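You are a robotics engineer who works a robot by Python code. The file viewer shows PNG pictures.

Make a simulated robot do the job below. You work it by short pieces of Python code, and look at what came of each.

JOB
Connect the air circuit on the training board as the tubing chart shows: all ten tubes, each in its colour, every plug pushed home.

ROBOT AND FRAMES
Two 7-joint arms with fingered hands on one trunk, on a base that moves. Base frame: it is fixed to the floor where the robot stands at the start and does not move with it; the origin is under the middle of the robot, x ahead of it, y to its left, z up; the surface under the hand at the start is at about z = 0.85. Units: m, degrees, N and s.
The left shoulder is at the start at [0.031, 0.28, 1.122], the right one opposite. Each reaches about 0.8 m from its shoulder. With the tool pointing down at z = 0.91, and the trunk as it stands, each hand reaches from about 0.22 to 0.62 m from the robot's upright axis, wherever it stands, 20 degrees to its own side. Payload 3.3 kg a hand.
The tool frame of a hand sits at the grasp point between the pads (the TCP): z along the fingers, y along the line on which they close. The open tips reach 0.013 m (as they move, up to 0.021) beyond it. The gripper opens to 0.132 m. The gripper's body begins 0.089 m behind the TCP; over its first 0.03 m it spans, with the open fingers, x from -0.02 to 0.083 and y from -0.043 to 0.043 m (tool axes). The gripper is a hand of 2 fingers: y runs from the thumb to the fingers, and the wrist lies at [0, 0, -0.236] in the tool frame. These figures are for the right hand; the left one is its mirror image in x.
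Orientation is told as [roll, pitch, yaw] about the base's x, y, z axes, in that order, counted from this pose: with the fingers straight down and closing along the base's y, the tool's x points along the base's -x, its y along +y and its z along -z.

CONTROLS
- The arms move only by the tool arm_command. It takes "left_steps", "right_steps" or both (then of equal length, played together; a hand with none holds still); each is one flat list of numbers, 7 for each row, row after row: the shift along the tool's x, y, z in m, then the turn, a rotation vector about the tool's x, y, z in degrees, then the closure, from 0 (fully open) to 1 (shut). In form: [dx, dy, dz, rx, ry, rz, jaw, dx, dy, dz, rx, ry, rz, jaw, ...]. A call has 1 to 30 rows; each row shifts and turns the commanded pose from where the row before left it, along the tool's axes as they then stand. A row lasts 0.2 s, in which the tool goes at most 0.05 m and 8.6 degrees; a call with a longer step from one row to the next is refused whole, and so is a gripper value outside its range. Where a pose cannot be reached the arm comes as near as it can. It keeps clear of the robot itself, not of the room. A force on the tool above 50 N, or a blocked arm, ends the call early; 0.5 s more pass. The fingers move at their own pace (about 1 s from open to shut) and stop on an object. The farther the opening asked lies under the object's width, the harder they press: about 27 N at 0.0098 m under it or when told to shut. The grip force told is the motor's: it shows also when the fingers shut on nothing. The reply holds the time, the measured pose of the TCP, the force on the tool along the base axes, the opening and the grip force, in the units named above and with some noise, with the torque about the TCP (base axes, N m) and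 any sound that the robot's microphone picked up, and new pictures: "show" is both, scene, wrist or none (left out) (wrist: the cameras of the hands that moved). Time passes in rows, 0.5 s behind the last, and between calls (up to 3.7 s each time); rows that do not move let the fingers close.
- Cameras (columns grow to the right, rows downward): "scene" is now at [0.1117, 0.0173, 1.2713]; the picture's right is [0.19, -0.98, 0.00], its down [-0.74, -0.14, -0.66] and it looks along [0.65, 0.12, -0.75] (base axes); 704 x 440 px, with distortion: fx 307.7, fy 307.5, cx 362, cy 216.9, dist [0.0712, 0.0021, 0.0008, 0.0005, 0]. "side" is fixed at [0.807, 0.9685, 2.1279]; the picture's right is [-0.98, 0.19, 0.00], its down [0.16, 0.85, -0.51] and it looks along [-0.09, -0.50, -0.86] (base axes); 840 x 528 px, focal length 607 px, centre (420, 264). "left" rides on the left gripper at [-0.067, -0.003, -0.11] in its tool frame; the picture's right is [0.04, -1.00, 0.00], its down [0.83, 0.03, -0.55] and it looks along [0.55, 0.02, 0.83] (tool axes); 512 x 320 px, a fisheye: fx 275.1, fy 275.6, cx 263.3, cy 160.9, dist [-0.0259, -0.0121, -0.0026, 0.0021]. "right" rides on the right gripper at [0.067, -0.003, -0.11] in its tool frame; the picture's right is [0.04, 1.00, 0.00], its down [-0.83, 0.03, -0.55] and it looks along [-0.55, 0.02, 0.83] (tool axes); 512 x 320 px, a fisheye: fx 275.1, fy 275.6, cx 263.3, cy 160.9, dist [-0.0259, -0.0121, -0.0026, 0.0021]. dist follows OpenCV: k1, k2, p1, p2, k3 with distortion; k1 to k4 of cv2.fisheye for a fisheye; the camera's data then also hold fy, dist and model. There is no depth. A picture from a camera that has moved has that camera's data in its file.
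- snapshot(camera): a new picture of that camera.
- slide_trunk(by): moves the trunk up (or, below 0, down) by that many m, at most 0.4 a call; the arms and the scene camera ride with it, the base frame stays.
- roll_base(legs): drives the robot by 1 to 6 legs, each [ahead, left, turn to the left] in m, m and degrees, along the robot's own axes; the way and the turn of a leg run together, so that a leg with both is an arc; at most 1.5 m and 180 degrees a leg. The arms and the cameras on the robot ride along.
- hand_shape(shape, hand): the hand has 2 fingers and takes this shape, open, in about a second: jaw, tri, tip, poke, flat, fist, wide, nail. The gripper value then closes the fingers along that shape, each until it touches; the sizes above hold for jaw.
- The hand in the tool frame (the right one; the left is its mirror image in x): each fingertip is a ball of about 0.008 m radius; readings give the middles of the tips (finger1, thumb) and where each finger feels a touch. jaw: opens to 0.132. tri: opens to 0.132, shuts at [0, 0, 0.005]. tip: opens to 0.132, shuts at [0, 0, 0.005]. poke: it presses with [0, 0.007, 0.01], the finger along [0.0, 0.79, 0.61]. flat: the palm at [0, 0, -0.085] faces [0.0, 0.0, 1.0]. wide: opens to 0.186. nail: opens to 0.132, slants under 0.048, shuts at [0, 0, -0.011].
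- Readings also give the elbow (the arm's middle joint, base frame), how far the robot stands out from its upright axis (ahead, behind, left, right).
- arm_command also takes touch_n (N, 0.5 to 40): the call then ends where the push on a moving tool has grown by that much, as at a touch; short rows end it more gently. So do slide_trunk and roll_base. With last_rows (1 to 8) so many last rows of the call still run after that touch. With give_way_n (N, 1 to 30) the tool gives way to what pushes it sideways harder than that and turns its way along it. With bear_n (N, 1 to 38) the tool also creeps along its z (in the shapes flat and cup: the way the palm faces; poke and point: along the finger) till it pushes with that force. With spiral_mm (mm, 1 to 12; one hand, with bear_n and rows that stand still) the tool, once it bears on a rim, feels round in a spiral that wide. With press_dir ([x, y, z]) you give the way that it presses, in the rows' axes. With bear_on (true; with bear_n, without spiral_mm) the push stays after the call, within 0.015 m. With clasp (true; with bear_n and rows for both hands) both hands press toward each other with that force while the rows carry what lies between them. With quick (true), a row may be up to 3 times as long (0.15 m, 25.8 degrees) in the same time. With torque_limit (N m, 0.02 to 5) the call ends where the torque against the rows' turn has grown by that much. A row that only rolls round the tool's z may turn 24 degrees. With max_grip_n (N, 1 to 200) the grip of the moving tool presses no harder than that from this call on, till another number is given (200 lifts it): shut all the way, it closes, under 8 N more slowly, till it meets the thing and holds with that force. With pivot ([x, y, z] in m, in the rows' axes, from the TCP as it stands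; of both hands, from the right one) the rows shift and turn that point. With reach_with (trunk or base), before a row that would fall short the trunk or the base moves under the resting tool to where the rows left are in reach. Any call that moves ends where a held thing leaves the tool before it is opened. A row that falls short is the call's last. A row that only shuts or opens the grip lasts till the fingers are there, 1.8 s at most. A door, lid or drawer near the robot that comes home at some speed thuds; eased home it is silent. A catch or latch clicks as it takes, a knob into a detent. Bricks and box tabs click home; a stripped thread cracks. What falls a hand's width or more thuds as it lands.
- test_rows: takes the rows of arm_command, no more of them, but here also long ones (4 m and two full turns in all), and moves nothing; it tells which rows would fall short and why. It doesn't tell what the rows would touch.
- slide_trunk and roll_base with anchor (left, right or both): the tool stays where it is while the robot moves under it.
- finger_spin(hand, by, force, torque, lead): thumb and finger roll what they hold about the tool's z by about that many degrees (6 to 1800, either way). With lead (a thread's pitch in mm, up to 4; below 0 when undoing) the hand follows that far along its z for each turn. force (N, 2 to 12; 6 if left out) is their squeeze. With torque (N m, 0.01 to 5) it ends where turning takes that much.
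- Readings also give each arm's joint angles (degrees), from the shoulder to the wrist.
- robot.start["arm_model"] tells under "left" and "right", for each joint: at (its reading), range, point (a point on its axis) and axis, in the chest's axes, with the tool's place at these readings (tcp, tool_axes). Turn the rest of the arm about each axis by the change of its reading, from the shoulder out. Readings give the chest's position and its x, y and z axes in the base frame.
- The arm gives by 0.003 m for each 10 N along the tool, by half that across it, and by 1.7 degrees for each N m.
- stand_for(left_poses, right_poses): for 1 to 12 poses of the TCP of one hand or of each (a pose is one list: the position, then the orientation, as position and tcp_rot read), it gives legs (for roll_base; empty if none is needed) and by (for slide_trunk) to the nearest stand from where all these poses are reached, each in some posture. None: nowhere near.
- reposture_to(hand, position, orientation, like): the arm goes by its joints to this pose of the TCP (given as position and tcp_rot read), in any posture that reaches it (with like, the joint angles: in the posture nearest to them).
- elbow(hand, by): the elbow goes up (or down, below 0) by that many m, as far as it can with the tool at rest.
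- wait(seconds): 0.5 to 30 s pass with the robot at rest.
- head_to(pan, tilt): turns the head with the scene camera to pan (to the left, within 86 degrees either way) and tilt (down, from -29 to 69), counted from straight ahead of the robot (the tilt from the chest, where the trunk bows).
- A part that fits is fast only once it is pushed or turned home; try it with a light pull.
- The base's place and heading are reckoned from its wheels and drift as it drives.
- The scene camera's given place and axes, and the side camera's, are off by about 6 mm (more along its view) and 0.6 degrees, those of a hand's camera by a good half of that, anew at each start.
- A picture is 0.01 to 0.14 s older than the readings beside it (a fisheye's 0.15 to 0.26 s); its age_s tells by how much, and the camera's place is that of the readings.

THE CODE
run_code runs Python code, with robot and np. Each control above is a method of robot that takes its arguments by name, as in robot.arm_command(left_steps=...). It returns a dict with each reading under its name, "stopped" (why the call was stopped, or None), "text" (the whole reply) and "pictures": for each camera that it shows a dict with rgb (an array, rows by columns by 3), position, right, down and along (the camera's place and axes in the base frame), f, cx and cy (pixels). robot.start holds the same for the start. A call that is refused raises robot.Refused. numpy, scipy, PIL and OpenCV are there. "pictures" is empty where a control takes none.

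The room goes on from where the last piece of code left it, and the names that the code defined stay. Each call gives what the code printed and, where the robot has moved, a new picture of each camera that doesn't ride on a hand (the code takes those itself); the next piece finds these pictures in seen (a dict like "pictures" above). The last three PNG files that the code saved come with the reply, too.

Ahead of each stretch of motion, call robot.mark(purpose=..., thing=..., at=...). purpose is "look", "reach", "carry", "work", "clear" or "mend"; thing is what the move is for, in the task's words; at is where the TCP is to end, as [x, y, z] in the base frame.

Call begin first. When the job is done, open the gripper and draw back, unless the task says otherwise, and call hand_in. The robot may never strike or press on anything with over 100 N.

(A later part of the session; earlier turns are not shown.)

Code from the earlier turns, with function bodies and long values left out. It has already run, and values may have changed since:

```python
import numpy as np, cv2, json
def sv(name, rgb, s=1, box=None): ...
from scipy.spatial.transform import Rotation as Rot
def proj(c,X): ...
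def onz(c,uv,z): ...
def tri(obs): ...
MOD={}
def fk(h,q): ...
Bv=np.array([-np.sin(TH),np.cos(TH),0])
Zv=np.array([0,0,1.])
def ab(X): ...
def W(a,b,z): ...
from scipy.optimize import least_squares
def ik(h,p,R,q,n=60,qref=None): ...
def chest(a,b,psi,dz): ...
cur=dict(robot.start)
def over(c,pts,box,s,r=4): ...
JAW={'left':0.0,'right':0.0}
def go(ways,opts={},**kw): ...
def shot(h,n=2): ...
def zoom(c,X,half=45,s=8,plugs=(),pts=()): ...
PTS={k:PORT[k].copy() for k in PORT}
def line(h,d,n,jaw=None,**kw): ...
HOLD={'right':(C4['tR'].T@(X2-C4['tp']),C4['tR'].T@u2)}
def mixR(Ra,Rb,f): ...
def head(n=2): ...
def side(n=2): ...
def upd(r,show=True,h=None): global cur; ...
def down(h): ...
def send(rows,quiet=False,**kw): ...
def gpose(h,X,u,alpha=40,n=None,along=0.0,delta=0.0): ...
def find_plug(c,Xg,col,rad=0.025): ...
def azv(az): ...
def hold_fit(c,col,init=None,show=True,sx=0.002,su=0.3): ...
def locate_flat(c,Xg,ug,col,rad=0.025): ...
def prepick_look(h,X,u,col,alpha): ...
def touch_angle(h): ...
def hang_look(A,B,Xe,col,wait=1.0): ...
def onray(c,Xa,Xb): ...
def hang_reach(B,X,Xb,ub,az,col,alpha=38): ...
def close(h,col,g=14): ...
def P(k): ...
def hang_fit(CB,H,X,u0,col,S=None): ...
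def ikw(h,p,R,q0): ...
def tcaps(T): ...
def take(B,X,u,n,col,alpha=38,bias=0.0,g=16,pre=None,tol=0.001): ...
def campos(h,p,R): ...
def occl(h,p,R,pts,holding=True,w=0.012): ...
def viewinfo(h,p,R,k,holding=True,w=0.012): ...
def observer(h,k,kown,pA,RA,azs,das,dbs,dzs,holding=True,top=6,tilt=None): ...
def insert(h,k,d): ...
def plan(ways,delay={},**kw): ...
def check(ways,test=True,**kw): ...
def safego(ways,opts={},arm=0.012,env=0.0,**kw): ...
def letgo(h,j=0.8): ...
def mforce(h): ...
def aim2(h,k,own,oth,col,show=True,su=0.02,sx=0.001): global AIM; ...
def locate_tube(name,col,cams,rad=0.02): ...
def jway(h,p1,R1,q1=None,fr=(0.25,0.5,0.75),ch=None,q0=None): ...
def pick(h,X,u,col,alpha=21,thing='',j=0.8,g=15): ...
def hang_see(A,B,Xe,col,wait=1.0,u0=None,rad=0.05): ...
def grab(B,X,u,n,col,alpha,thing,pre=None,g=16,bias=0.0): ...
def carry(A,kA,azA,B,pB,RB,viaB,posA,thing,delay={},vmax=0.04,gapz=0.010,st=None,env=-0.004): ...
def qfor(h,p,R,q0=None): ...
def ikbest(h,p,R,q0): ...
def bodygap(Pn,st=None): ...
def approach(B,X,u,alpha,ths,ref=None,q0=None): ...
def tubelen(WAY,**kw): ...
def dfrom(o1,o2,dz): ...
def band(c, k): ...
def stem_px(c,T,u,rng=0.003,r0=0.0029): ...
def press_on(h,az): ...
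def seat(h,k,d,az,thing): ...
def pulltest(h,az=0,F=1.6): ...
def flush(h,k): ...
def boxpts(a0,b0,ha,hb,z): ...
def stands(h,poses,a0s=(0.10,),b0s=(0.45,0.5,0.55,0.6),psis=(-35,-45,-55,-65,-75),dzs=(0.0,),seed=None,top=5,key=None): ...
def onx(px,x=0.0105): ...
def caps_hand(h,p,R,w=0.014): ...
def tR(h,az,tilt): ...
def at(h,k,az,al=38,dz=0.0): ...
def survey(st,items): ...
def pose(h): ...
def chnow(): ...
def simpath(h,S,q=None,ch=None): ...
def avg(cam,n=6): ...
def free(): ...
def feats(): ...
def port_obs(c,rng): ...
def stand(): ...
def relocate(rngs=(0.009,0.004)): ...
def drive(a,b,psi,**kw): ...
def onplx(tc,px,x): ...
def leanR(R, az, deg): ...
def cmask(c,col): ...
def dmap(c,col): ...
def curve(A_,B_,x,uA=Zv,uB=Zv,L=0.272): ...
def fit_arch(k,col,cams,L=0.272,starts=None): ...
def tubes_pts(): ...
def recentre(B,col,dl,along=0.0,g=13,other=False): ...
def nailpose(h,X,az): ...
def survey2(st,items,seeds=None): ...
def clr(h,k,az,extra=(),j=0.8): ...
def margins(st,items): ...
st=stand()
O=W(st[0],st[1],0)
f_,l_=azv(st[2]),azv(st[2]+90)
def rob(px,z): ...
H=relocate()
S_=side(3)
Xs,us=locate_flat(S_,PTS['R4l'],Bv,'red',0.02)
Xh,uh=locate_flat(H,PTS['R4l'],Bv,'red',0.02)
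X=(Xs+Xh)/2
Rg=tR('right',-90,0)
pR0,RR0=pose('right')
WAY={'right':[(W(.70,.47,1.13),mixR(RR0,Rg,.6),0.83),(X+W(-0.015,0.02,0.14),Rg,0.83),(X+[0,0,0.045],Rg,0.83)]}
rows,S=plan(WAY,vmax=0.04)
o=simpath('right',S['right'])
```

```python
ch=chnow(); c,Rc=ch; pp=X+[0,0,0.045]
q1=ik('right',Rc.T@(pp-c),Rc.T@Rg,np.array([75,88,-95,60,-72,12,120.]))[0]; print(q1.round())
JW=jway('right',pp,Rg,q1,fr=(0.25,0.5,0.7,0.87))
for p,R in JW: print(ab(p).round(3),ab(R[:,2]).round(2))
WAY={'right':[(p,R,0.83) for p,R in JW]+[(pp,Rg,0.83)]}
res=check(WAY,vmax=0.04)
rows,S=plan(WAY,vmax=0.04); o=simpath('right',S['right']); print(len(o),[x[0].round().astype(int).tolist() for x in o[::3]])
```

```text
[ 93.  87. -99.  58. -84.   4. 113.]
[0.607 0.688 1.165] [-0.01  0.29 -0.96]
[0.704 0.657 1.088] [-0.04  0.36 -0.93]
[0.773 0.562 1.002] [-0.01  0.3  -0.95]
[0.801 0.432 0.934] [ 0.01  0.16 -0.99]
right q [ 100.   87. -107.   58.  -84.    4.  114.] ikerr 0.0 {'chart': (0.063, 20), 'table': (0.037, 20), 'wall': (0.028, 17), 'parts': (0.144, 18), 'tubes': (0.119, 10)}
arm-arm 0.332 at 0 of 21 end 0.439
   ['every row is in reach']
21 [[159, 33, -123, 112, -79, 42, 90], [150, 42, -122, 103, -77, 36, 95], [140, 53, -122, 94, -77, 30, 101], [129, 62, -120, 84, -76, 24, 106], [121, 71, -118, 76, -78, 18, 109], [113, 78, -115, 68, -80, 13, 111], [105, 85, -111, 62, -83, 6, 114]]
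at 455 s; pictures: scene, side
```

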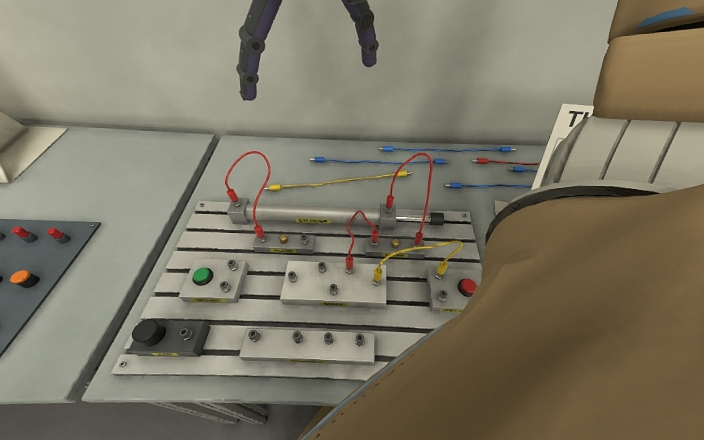

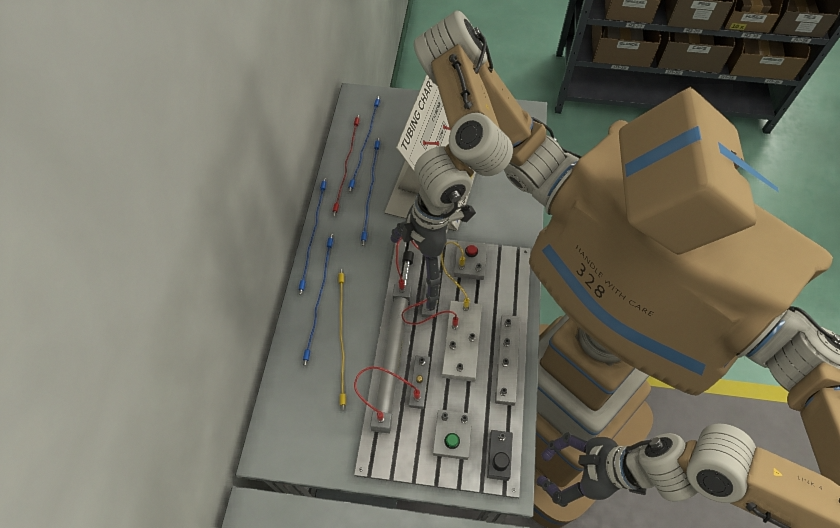

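```python
PW=[W(.62,.63,1.15),W(.70,.57,1.08),W(.76,.48,1.0),W(.785,.385,0.94)]
WAY={'right':[(p,jw[1],0.83) for p,jw in zip(PW,JW)]+[(pp,Rg,0.83)]}
robot.mark(purpose='reach',thing='last red tube, left plug',at=list(X))
r=safego(WAY,vmax=0.04)
if r:
    C=shot('right',3); X,u=locate_flat(C,X,Bv,'red',0.015); sv('a.png',over(C,[X],(0,0,512,320),3))
```

```text
right q [ 114.   87. -122.   59.  -82.    6.  115.] ikerr 0.0023 {'chart': (0.065, 18), 'table': (0.037, 18), 'wall': (0.032, 18), 'parts': (0.142, 16), 'tubes': (0.09, 8)}
arm-arm 0.337 at 0 of 19 end 0.439
   ['right hand would fall short: row 13, 14 (row 13: joint 3, 5 at its end (1 is at the shoulder); short by 0.024 m and 5.0 degrees; another posture of the arm reaches the last pose; with reach_with the robot looks for a place from which the rows are in reach)']
NOT MOVED
at 455 s; pictures: scene, side
```

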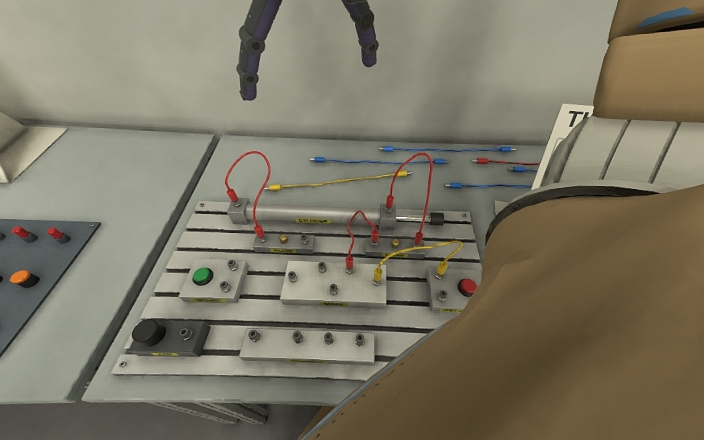

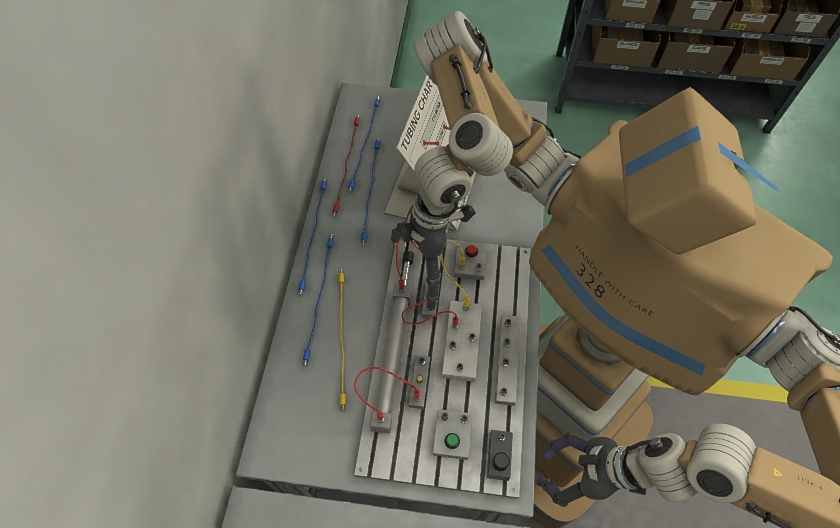

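```python
WAY={'right':[(p,leanR(jw[1],0,ln),0.83) for p,jw,ln in zip(PW,JW,(10,16,14,7))]+[(pp,Rg,0.83)]}
r=safego(WAY,vmax=0.04)
if r:
    C=shot('right',3); X,u=locate_flat(C,X,Bv,'red',0.015); sv('a.png',over(C,[X],(0,0,512,320),3))
```

```text
right q [  94.   87. -100.   58.  -84.    4.  114.] ikerr 0.0106 {'chart': (0.061, 18), 'table': (0.037, 18), 'wall': (0.032, 18), 'parts': (0.14, 15), 'tubes': (0.087, 7)}
arm-arm 0.338 at 0 of 19 end 0.439
   ['right hand would fall short: row 10, 11, 12, 13, 15 (row 10: joint 1, 3, 5 at its end (1 is at the shoulder); short by 0.037 m and 7.0 degrees; another posture of the arm reaches the last pose; with reach_with the robot looks for a place from which the rows are in reach)']
NOT MOVED
at 455 s; pictures: scene, side
```

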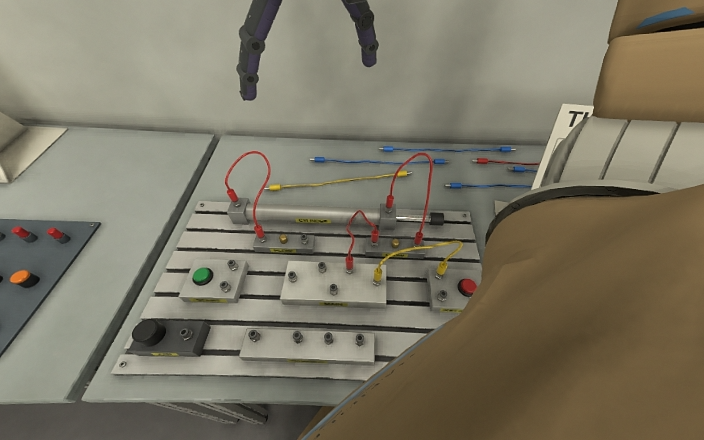

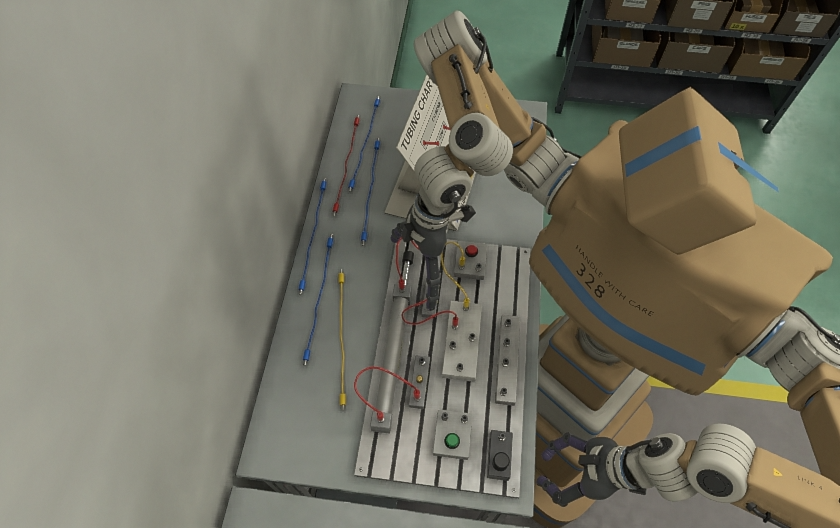

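```python
WAY={'right':[(p-W(0.006,0,0)*(i==3),R,0.83) for i,(p,R) in enumerate(JW)]+[(pp,Rg,0.83)]}
r=safego(WAY,vmax=0.04)
if r:
    C=shot('right',3); X,u=locate_flat(C,X,Bv,'red',0.015); sv('a.png',over(C,[X],(0,0,512,320),3))
```

```text
right q [ 100.   87. -106.   58.  -84.    4.  114.] ikerr 0.0 {'chart': (0.063, 20), 'table': (0.037, 20), 'wall': (0.032, 20), 'parts': (0.14, 18), 'tubes': (0.12, 10)}
arm-arm 0.332 at 0 of 21 end 0.439
   ['every row is in reach']
t 459.2 stopped: None []
  right ab [0.7945 0.308  0.9038] F [-0.4, -0.2, -1.2] w 0.0216 0.1 tips [[-0.1, 18.5, -10.2], [0.3, -19.2, -12.1]] touch None q [129.0, 88.0, -135.0, 61.0, -84.0, 5.0, 115.0]
   meas-cmd right [ 0.3 -0.8  0.5] [ 0.14 -0.   -0.07]
  err right [ 0.3 -0.8  0.5] 0.16
plug [0.7949 0.3082 0.8562] dir [-0.011  1.     0.   ] r,L 0.0062 0.0242 n 96 rms px 0.22
at 459 s; pictures: scene, side, a.png
```

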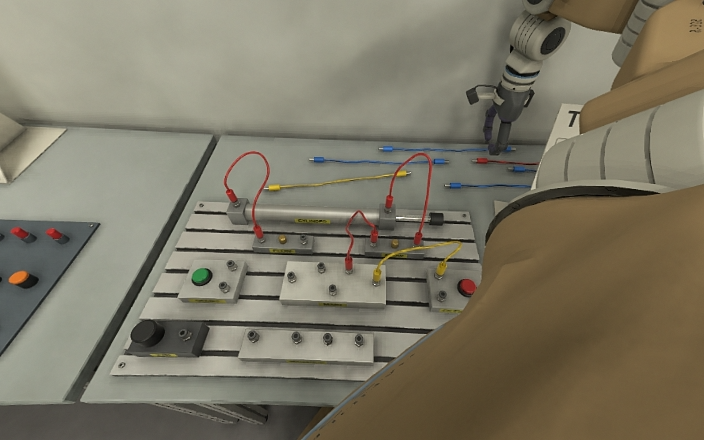

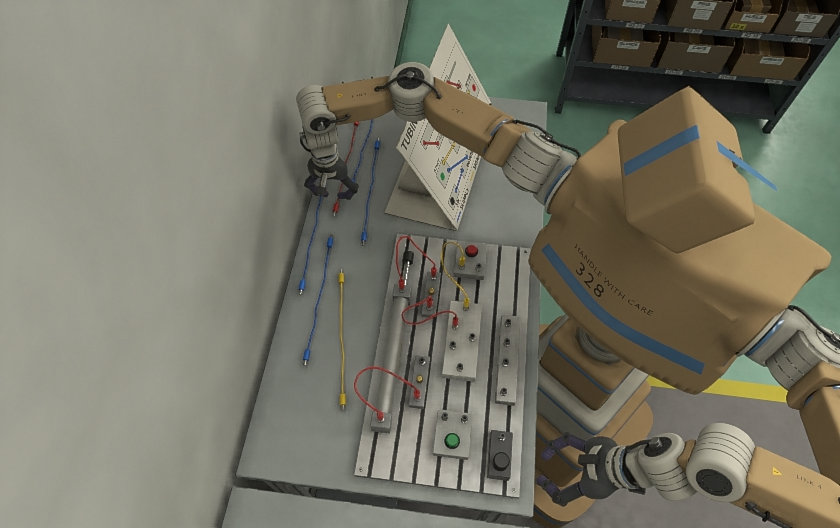

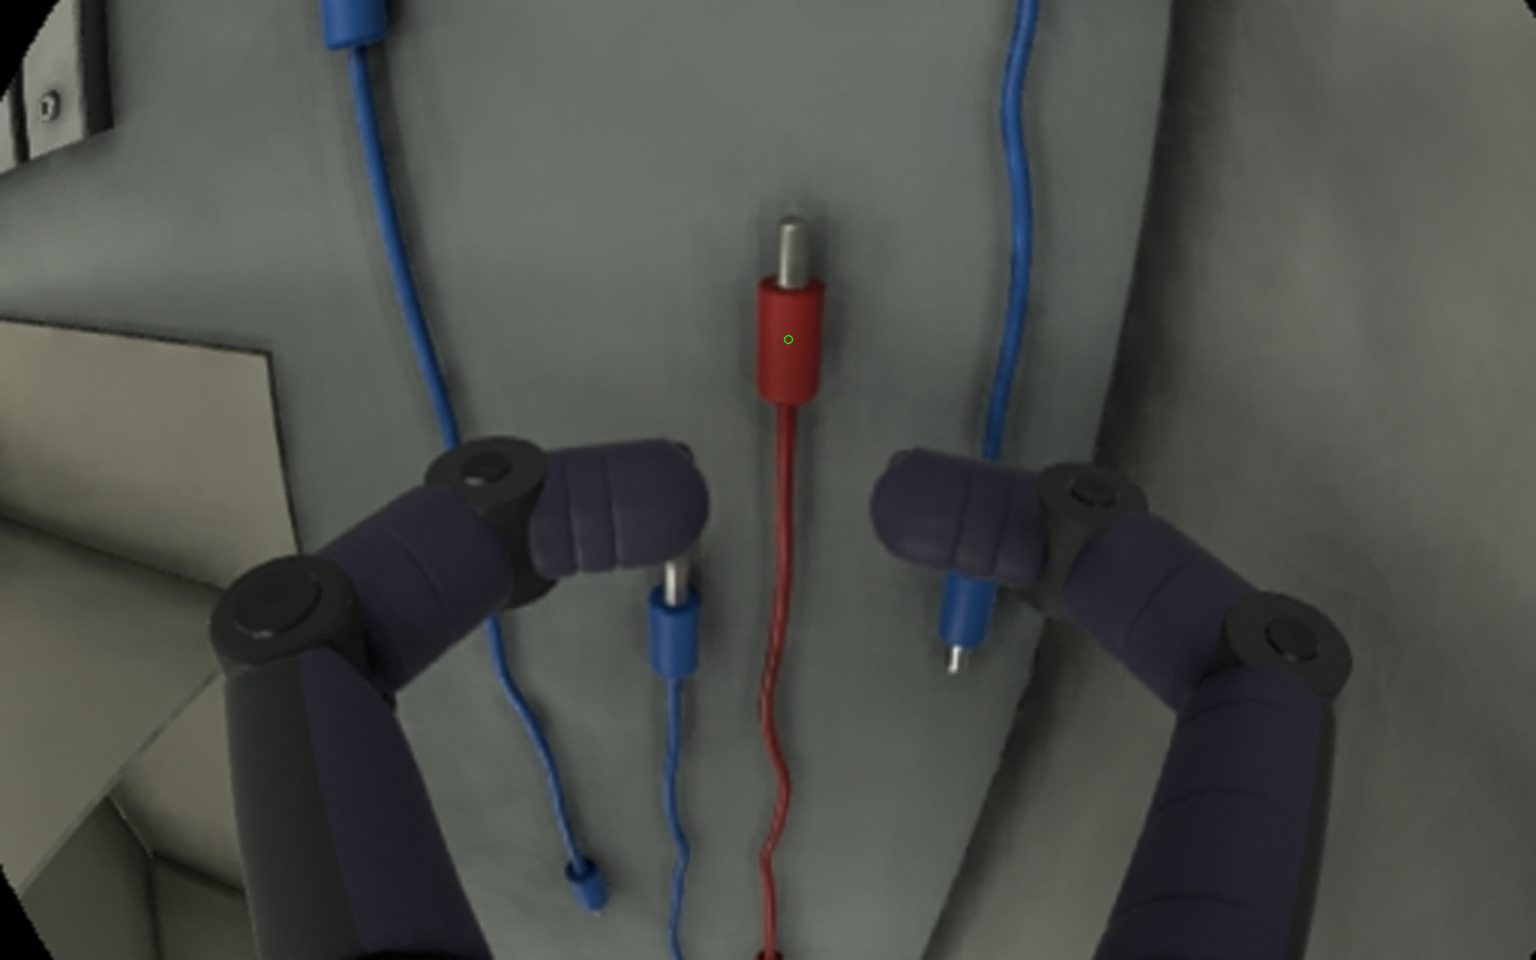

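```python
def npick(h,X,R,col,thing,lift=None,j=0.83):
    pg=np.r_[X[:2],0.8505]+R@np.array([0,0.0005,0]); robot.mark(purpose='reach',thing=thing,at=list(pg))
    r=go({h:[(pg+[0,0,0.012],R,j),(pg,R,j)]},vmax=0.015)
    r=send({h:np.array([[0,0,0,0,0,0,j]]*3)},bear_n=3,press_dir=down(h),quiet=True)
    r=send({h:np.array([[0,0,0,0,0,0,1.0]]*6)},bear_n=3,press_dir=down(h),max_grip_n=7)
    robot.mark(purpose='carry',thing=thing,at=list(pg+[0,0,0.024]))
    r=line(h,np.array([0,0,0.024]) if lift is None else lift,3,max_grip_n=10)
    C=shot(h); s=1 if h=='right' else -1
    HOLD[h]=(np.array([0,-0.0005,-0.007]),np.array([s*1.,0,0])); X1,u1,tc=hold_fit(C,col,sx=0.004,su=0.1); HOLD[h]=(X1,u1); sv('a.png',over(C,[],(180,80,340,220),5))
npick('right',X,Rg,'red','last red tube, left plug',lift=W(0,0.004,0.024))
def mk(az,laz,deg,h='right'): return leanR(tR(h,az,0),laz,deg)
WAY={'right':[(W(.793,.36,.95),mk(-90,90,14),1),(W(.78,.45,1.08),mk(-80,90,32),1),(W(.73,.56,1.20),mk(-50,80,36),1),(W(.62,.64,1.27),mk(-5,65,30),1),(W(.50,.65,1.28),mk(25,55,24),1)]}
res=check(WAY,vmax=0.04)
rows,S=plan(WAY,vmax=0.04); o=simpath('right',S['right']); print(len(o),[x[0].round().astype(int).tolist() for x in o[::3]])
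for st in[(.09,.58,35,.1),(.07,.6,20,.1),(.05,.62,6,.1)]: survey(st,[('top','right',WAY['right'][-1][:2])])
```

```text
t 461.5 stopped: None []
  right ab [0.7956 0.3086 0.8503] F [0.5, -0.9, 0.0] w 0.0216 0.1 tips [[-0.1, 18.5, -10.2], [0.3, -19.2, -12.1]] touch None q [111.0, 86.0, -135.0, 61.0, -68.0, 13.0, 120.0]
   meas-cmd right [ 0.5 -0.6  0.1] [ 0.14 -0.01 -0.05]
  err right [ 0.2  0.1 -0.4] 0.03
t 465.1 stopped: None []
  right ab [0.7952 0.3096 0.8458] F [-0.3, -0.5, 3.0] w 0.0097 6.7 tips [[-0.7, 11.6, -11.3], [0.1, -14.4, -12.2]] touch [[0.0004, 0.0044, -0.0108], [-0.0007, -0.008, -0.0094]] q [110.0, 85.0, -135.0, 61.0, -67.0, 14.0, 121.0]
t 466.1 stopped: None []
  right ab [0.7934 0.3112 0.8692] F [-0.3, -0.6, -0.3] w 0.0078 9.9 tips [[0.1, 11.1, -11.5], [0.2, -12.1, -11.9]] touch [[0.0009, 0.0048, -0.011], [0.0, -0.0071, -0.01]] q [115.0, 87.0, -132.0, 62.0, -74.0, 9.0, 118.0]
   meas-cmd right [-1.  -0.6 -3.2] [-0.02 -0.12  0.03]
right in tool [ -0.4  -0.9 -10. ] alpha 90.9 side -0.3 delta -15.2 ahead -0.1 tip [ 23.7  -1.  -10.4]
right q [ -5. 147.  63. 115. -78.  49. 104.] ikerr 0.001 {'chart': (0.056, 0), 'table': (0.015, 0), 'wall': (0.037, 0), 'parts': (0.137, 0), 'tubes': (0.161, 7)}
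arm-arm 0.348 at 22 of 23 end 0.348
   ['right hand would fall short: row 3, 4, 5, 6, 7, 8 (row 3: joint 3, 5 at its end (1 is at the shoulder); short by 0.026 m and 4.0 degrees; another posture of the arm reaches the last pose; with reach_with the robot looks for a place from which the rows are in reach)']
23 [[110, 87, -123, 62, -77, 9, 118], [14, 97, -15, 67, -82, 22, 118], [16, 109, -18, 77, -70, 42, 126], [15, 118, -7, 91, -62, 43, 131], [11, 126, 7, 100, -57, 42, 129], [5, 136, 21, 104, -57, 43, 121], [4, 143, 34, 111, -61, 44, 112], [-1, 147, 57, 115, -73, 49, 105]]
stand (0.09, 0.58, 35, 0.1)
   top d 0.38 m 7 [162, 25, -108, 100, -77, 44, 87] body 0.128 {'chart': 0.31, 'tubes': 0.28}
stand (0.07, 0.6, 20, 0.1)
   top d 0.433 m 13 [155, 12, -110, 82, -71, 46, 72] body 0.168 {'chart': 0.37, 'tubes': 0.34}
stand (0.05, 0.62, 6, 0.1)
   top d 0.488 m 18 [150, -5, -118, 59, -63, 58, 59] body 0.204 {'chart': 0.44, 'tubes': 0.4}
at 466 s; pictures: scene, side, a.png
```

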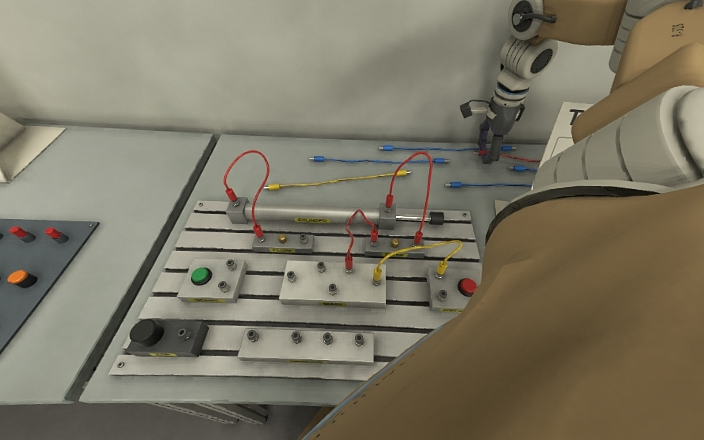

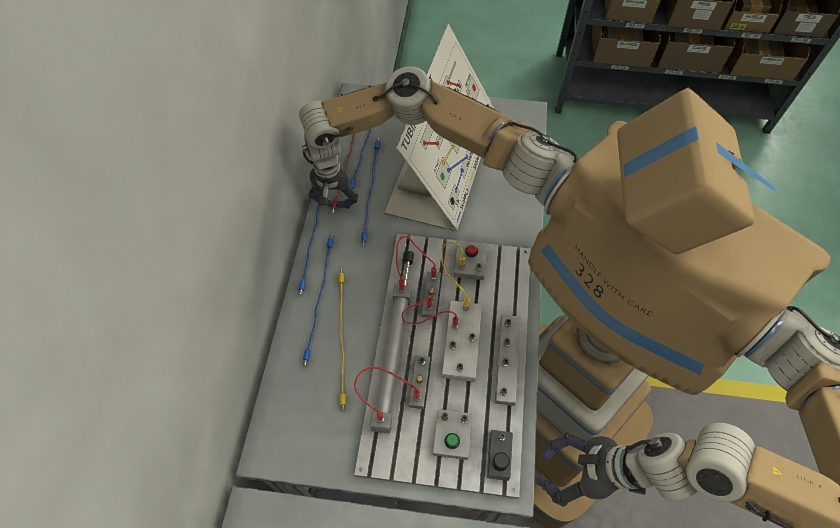

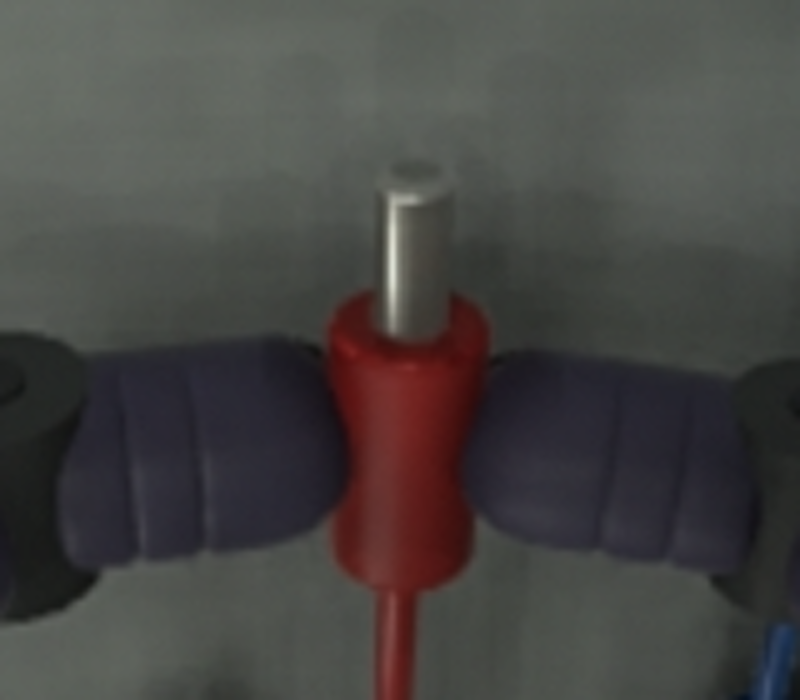

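```python
def softik(h,p,Rp,q0,w=0.3,mar=9,st=None):
    c,Rc=st or chnow(); m=MOD[h]; pc=Rc.T@(p-c); Rr=Rc.T@Rp
    def f(q):
        o=fk(h,q); return np.r_[(o[0]-pc)*3000,np.degrees(Rot.from_matrix(Rr.T@o[1]).as_rotvec())*w,(q-q0)*0.25,np.maximum(0,mar-np.minimum(q-m['lo'],m['hi']-q))*2]
    q=least_squares(f,np.clip(q0,m['lo']+1,m['hi']-1),bounds=(m['lo'],m['hi'])).x; return q,Rc@fk(h,q)[1]
def softway(h,pts,j,w=0.3,sub=2,show=True,q0=None):
    q=np.array(cur[h+'_joint angles']) if q0 is None else q0; pp_,Rp_=pose(h); out=[]
    for i,it in enumerate(pts):
        p,R=it[:2]; wi=it[2] if len(it)>2 else w
        for f in np.arange(1,sub+1)/sub: q,Ro=softik(h,pp_+(p-pp_)*f,mixR(Rp_,R,f),q,wi)
        out.append((p,Ro if wi<5 else R,j)); pp_,Rp_=p,Ro
        if show: print(ab(p).round(3),'z',ab(Ro[:,2]).round(2),'x',ab(Ro[:,0]).round(2),q.round().astype(int).tolist())
    return out
way=softway('right',[(W(.795,.38,.95),mk(-90,90,14)),(W(.79,.49,1.07),mk(-75,90,32)),(W(.74,.59,1.19),mk(-45,80,36)),(W(.63,.66,1.27),mk(-5,65,30)),(W(.52,.67,1.28),mk(25,55,24))],1)
WAY={'right':way}; res=check(WAY,vmax=0.04)
```

```text
[0.795 0.38  0.95 ] z [ 0.13  0.48 -0.87] x [-0.04  0.88  0.47] [108, 103, -101, 75, -75, 17, 116]
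[0.79 0.49 1.07] z [ 0.13  0.71 -0.69] x [-0.3   0.69  0.65] [110, 101, -87, 86, -75, 24, 120]
[0.74 0.59 1.19] z [ 0.11  0.82 -0.57] x [-0.74  0.45  0.5 ] [116, 93, -76, 100, -75, 23, 117]
[0.63 0.66 1.27] z [ 0.05  0.85 -0.52] x [-1.    0.05 -0.01] [127, 82, -71, 118, -75, 22, 108]
[0.52 0.67 1.28] z [-0.05  0.78 -0.62] x [-0.88 -0.33 -0.35] [143, 71, -76, 130, -76, 30, 103]
right q [134.  70. -64. 130. -80.  30. 103.] ikerr 0.0 {'chart': (0.051, 2), 'table': (0.009, 0), 'wall': (0.037, 0), 'parts': (0.135, 0), 'tubes': (0.146, 8)}
arm-arm 0.355 at 22 of 23 end 0.355
   ['every row is in reach']
at 466 s; pictures: scene, side
```

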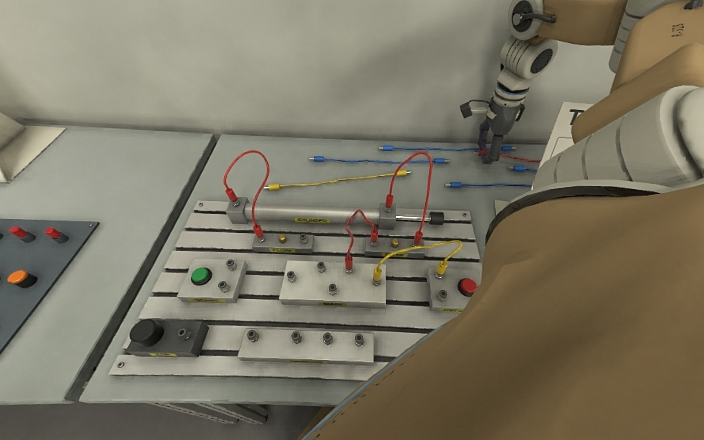

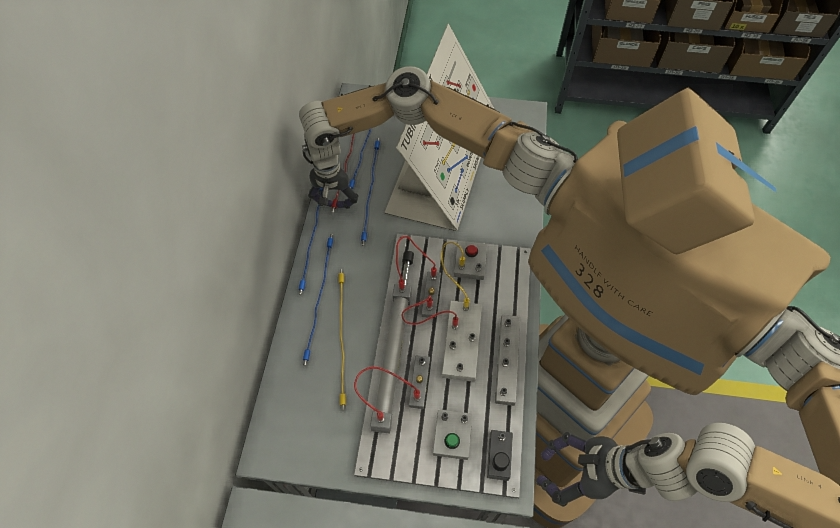

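```python
way[-1]=(W(.505,.665,1.275),way[-1][1],1); WAY={'right':way}
q=np.array([140,70,-72,130,-78,30,103.]); 
for st in[(.107,.556,52,.1),(.09,.575,38,.1),(.07,.6,22,.1),(.05,.62,6,.1)]:
    c,Rc=chest(*st); q,e,er=ik('right',Rc.T@(way[-1][0]-c),Rc.T@way[-1][1],q); print(st,q.round(),round(e,4),round(er,1))
robot.mark(purpose='carry',thing='last red tube',at=list(way[-1][0]))
r=safego(WAY,vmax=0.04)
CA=shot('right'); sv('a.png',CA['rgb'],2)
```

```text
(0.107, 0.556, 52, 0.1) [142.  72. -69. 133. -77.  32. 108.] 0.0 0.0
(0.09, 0.575, 38, 0.1) [133.  61. -77. 120. -66.  29.  93.] 0.0 0.0
(0.07, 0.6, 22, 0.1) [127.  44. -82.  99. -58.  33.  75.] 0.0 0.0
(0.05, 0.62, 6, 0.1) [125.  20. -90.  70. -53.  47.  59.] 0.0 0.0
right q [134.  71. -62. 134. -79.  31. 108.] ikerr 0.0 {'chart': (0.051, 2), 'table': (0.009, 0), 'wall': (0.037, 0), 'parts': (0.135, 0), 'tubes': (0.146, 8)}
arm-arm 0.346 at 22 of 23 end 0.346
   ['every row is in reach']
t 471.3 stopped: None []
  right ab [0.5063 0.6637 1.2753] F [-0.1, 0.3, -0.5] w 0.0077 9.7 tips [[0.1, 11.1, -11.5], [0.2, -12.1, -11.9]] touch [[-0.0006, 0.0043, -0.0102], [0.0, -0.0072, -0.0105]] q [143.0, 73.0, -71.0, 134.0, -77.0, 33.0, 107.0]
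   meas-cmd right [ 0.5 -3.  -2.4] [-0.21 -0.08  0.1 ]
  err right [ 2.7 -2.1  1.2] 0.19
at 473 s; pictures: scene, side, a.png
```

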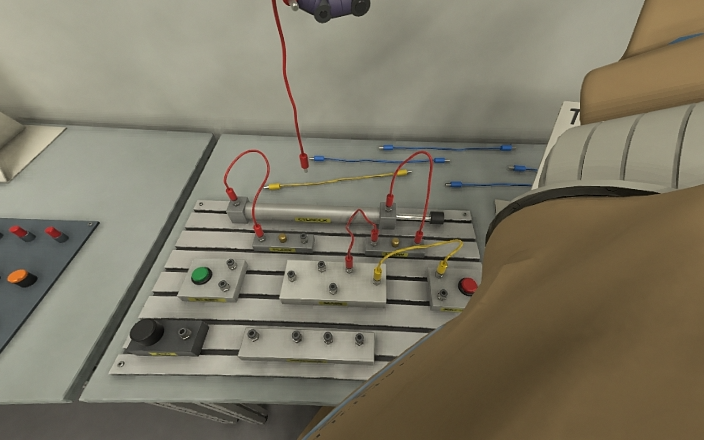

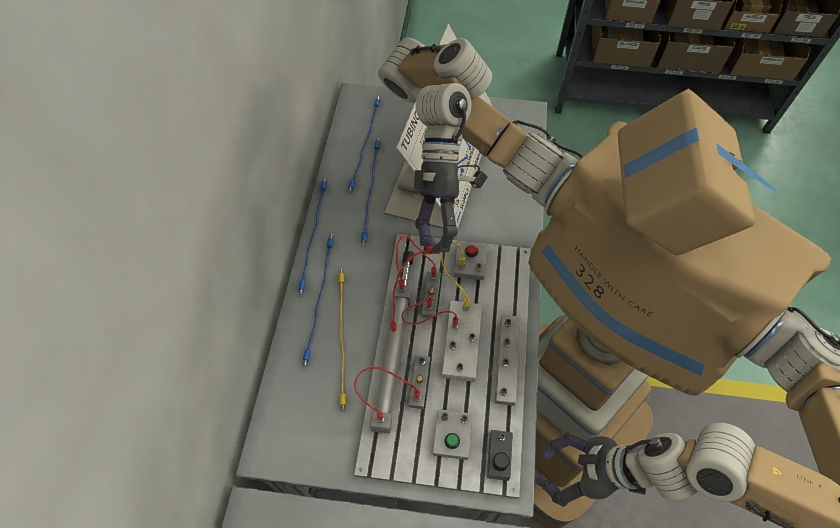

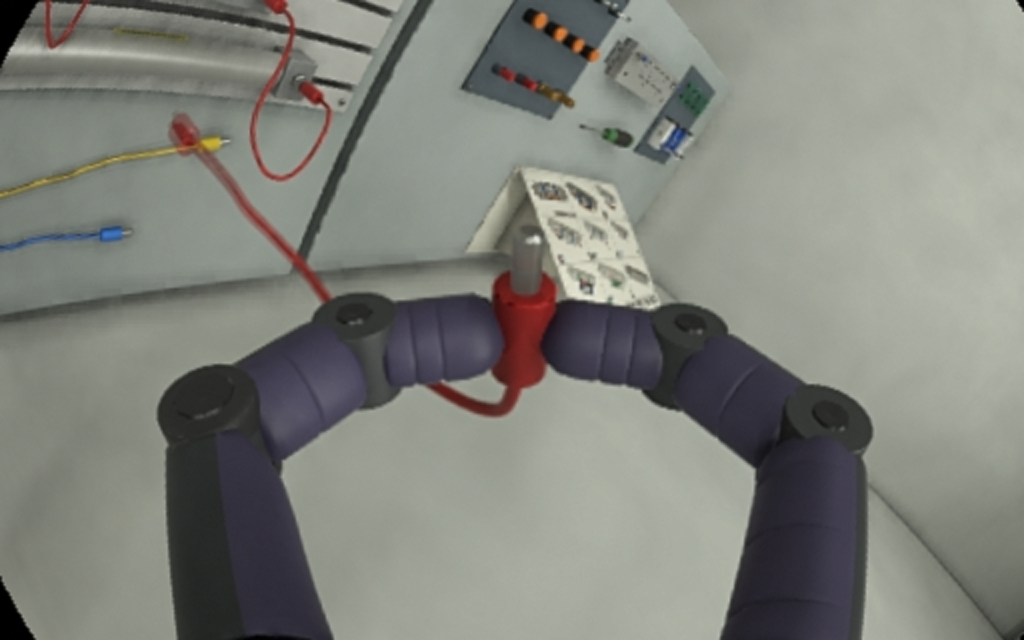

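```python
robot.mark(purpose='carry',thing='last red tube (base back to the board)',at=list(pose('right')[0]))
r=drive(.05,.62,6,anchor='right')
r=upd(robot.head_to(pan=0,tilt=52),False)
H=relocate(); CB=shot('left'); CA=shot('right'); print(hold_fit(CA,'red',su=0.1,sx=0.003)[0],cur['right_finger_force'])
sv('a.png',np.hstack([CB['rgb'],H['rgb'][:320,100:612]]),1.8)
```

```text
leg [ -0.019   0.086 -46.118]
t 481.1 stopped: None []
  left ab [0.4428 0.7536 1.0801] F [-0.4, -0.4, 0.3] w 0.0259 0.0 tips [[0.2, 20.2, 5.6], [0.8, -21.1, 5.1]] touch None q [118.0, 37.0, -100.0, 121.0, -52.0, 6.0, 30.0]
  right ab [0.5076 0.6591 1.2752] F [0.5, 0.9, -0.5] w 0.0072 9.7 tips [[0.2, 9.9, -10.6], [0.2, -12.1, -11.9]] touch [[0.001, 0.005, -0.0092], [-0.0011, -0.0076, -0.008]] q [123.0, 21.0, -89.0, 71.0, -55.0, 47.0, 57.0]
n 11 shift mm [-0.6 -1.3] deg -0.02 res [0.3 0.1 1.6 1.1 0.4 0.8 1.1 1.2 1.4 0.2 0.6]
n 11 shift mm [0.1 0. ] deg 0.02 res [0.3 0.1 1.6 1.2 0.3 0.7 1.  1.1 1.3 0.4 0.3]
stand [0.052 0.625 5.42 ]
right in tool [-0.4 -1.  -6.9] alpha 95.8 side 0.7 delta -12.0 ahead 0.8 tip [23.6 -0.7 -9.3]
[-0.0004 -0.001  -0.0069] 10.3
at 483 s; pictures: scene, side, a.png
```

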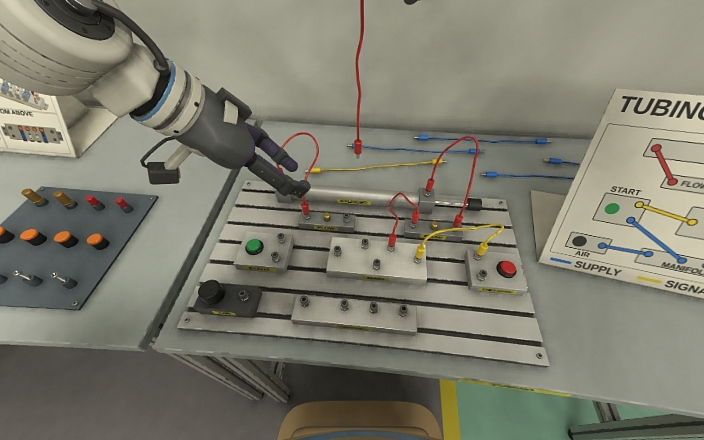

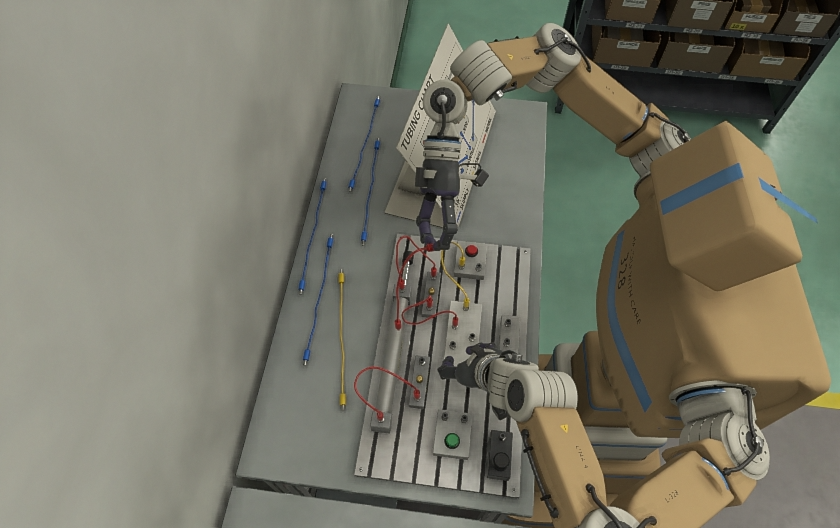

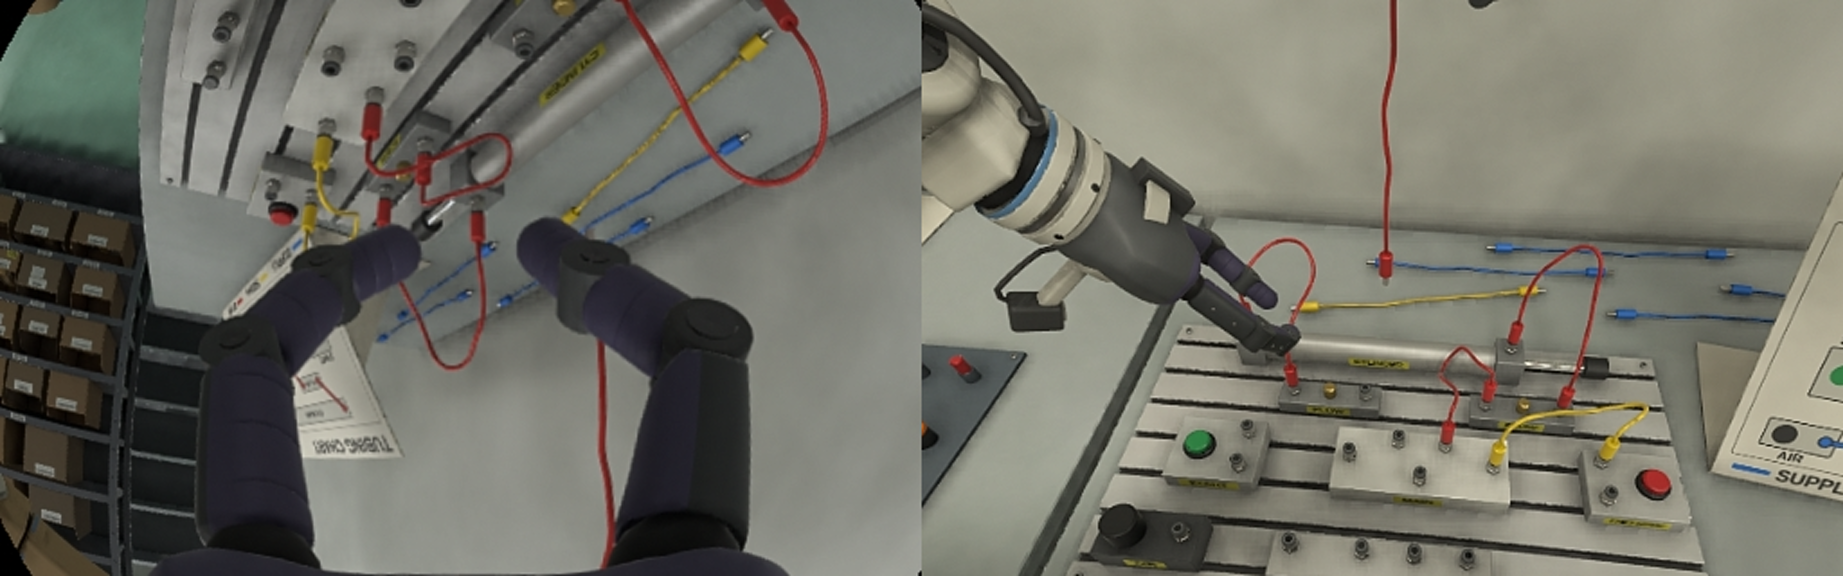

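```python
def hang_hs(Xe,col,rad=0.04):
    H=head(2); S_=side(2); Xh=find_plug(H,Xe,col,rad); Xs=find_plug(S_,Xe,col,rad); X0,e=tri([(H,proj(H,Xh)[0]),(S_,proj(S_,Xs)[0])]); print(ab(X0),e); return X0
S_=side(2); X0,e=tri([(H,np.array([358,147.])),(S_,np.array([398,323.]))]); print(ab(X0),e)
ch=chnow(); n=azv(-50); pg,Rg2=gpose('left',X0,-Zv,38,n=n)
robot.mark(purpose='reach',thing='last red tube, free plug',at=list(pg))
r=safego({'left':[(pg-0.04*n+[0,0,0.012],Rg2,0.8)]},vmax=0.035)
def hang_meas(B,Xe,col,u0=None,rad=0.02):
    u0=-Zv if u0 is None else u0
    CB=shot(B); H=head(2); X0=find_plug(CB,Xe,col,rad); Xh0=find_plug(H,Xe,col,rad); X0,e=tri([(CB,proj(CB,X0)[0]),(H,proj(H,Xh0)[0])])
    X1,u1,Xh,uh,Xt,ut=hang_fit(CB,H,X0,u0,col); sv('a.png',np.hstack([zoom(CB,X1,45,6,[(X1,u1)]),zoom(H,Xt,30,9,[(Xh,uh)])])); return X1,u1,Xt,ut
X1,u1,Xt,ut=hang_meas('left',X0,'red')
```

```text
[0.5711 0.681  1.0239] [array([ 0.1, -0.1]), array([0. , 0.1])]
left q [104.  25. -98.  95. -50.   1.  18.] ikerr 0.0 {'chart': (0.376, 5), 'table': (0.177, 5), 'wall': (0.31, 5), 'parts': (0.127, 5), 'tubes': (0.059, 5)}
arm-arm 0.112 at 5 of 6 end 0.112
   ['every row is in reach']
t 484.3 stopped: None []
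  left ab [0.5419 0.7141 1.0396] F [-0.3, 0.4, -0.1] w 0.0259 0.0 tips [[0.2, 20.2, 5.6], [0.8, -21.1, 5.1]] touch None q [108.0, 24.0, -102.0, 97.0, -46.0, 2.0, 22.0]
   meas-cmd left [-0.4 -2.  -1.9] [ 0.01  0.24 -0.12]
  err left [-0.4 -2.  -1.9] 0.27
own [0.5735 0.6817 1.0256] [ 0.0309 -0.0515 -0.9982] head [0.5715 0.682  1.0244] [ 0.1217  0.0287 -0.9922] planes [-0.024   0.0151 -0.9996] angle between planes 56.0
tri [0.5723 0.6822 1.0251] [array([-1. , -1.4]), array([-0. , -0.7])]
at 484 s; pictures: scene, side, a.png
```

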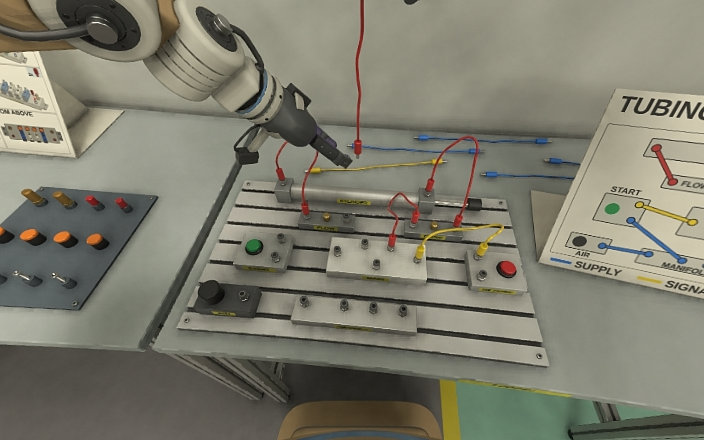

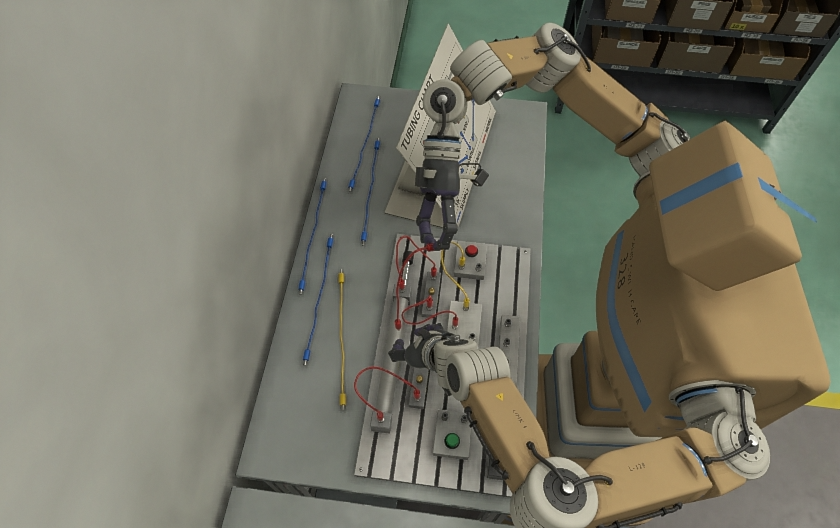

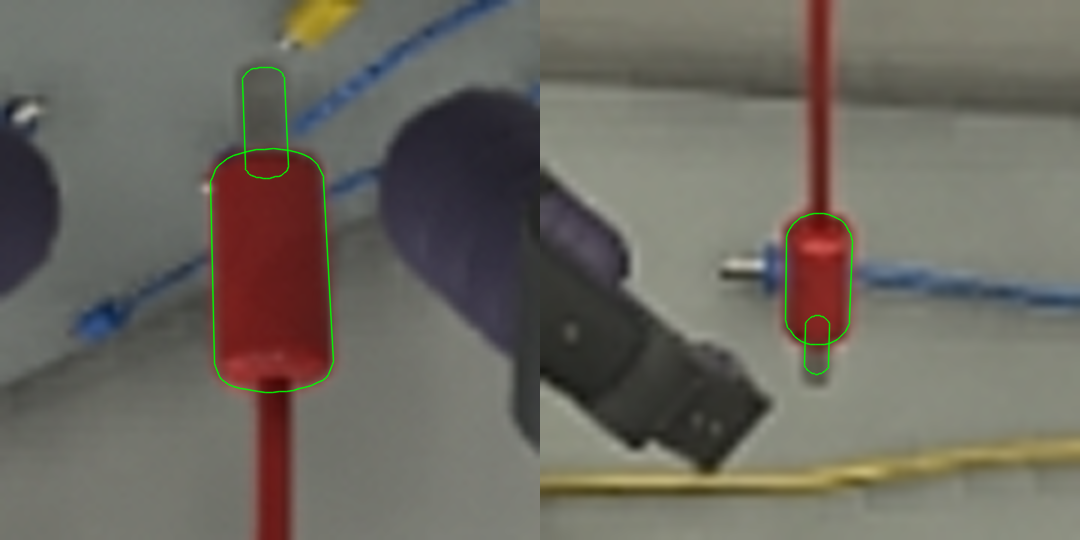

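```python
def grab(B,X,u,n,col,alpha,thing,pre=None,g=13,bias=0.0,lead=0.001,head_ok=True):
    pg,Rg=gpose(B,X,u,alpha,n=n); robot.mark(purpose='reach',thing=thing,at=list(pg))
    d1,d2,X1,u1,nt,tiles=take(B,X+n*(bias+lead),u,n,col,alpha,pre=pre)
    dl=(d1+d2)/2 if abs(d1-d2)<0.003 and head_ok else d1
    e=dl+bias; al=-(X1-[0,0,0.0052])@u1
    sh=nt*e*(abs(e)>0.0008)+np.array([0,X1[1]+0.0005,0])*(abs(X1[1]+0.0005)>0.0015)-u1*al*(abs(al)>0.0025); print('shift',(sh*1000).round(1))
    rows=[list(sh)+[0,0,0,0.8],[0,0,0,0,0,0,0.8]] if np.linalg.norm(sh)>0.0008 else []
    send({B:np.array(rows+[[0,0,0,0,0,0,1.0]]*4)},max_grip_n=g); C=shot(B); HOLD[B]=(X1-sh,u1); X1,u1,tc=hold_fit(C,col,su=0.02,sx=0.003); HOLD[B]=(X1,u1); print(touch_angle(B))
    sv('b.png',np.hstack(tiles+[zoom(tc,X1,50,4,[],C['tips'])])); return cur[B+'_finger_force']>g-3
ug=(ut+u1)/2; ug/=np.linalg.norm(ug); n=azv(-50); n=n-(n@ug)*ug; n/=np.linalg.norm(n)
ok=grab('left',(Xt+X1)/2,ug,n,'red',38,'last red tube, free plug',bias=0.001); print(ok)
```

```text
t 485.6 stopped: None []
  left ab [0.5724 0.6846 1.034 ] F [0.3, 1.0, 0.2] w 0.0259 0.0 tips [[0.2, 20.2, 5.6], [0.8, -21.1, 5.1]] touch None q [106.0, 17.0, -105.0, 87.0, -43.0, 3.0, 20.0]
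   meas-cmd left [ 0.5 -3.2  1.2] [-0.04 -0.21  0.19]
  err left [ 1.  -1.2  3.1] 0.55
left in tool [-4.3  1.3  3.2] alpha 38.8 side 0.2 delta -4.6 ahead 1.1 tip [-19.4   1.4  21.9]
delta by head -2.7 [array([-0.4, -0.6]), array([ 0. , -0.2])]
shift [-2.1  1.8 -1.7]
t 488.3 stopped: None []
  left ab [0.5703 0.6857 1.0336] F [1.1, 0.7, -0.4] w 0.0101 13.5 tips [[-0.3, 13.9, 5.4], [0.2, -11.3, 4.3]] touch [[0.0005, 0.0095, 0.0038], [-0.0002, -0.0035, 0.0038]] q [106.0, 17.0, -104.0, 88.0, -43.0, 3.0, 21.0]
   meas-cmd left [-0.2 -1.7  0.7] [ 0.01 -0.29  0.17]
left in tool [-1.7  1.6  5. ] alpha 39.3 side -1.1 delta -1.5 ahead 0.9 tip [-17.    1.1  23.6]
n-offset -0.5 mm, tips 25.2 apart
True
at 488 s; pictures: scene, side, b.png
```

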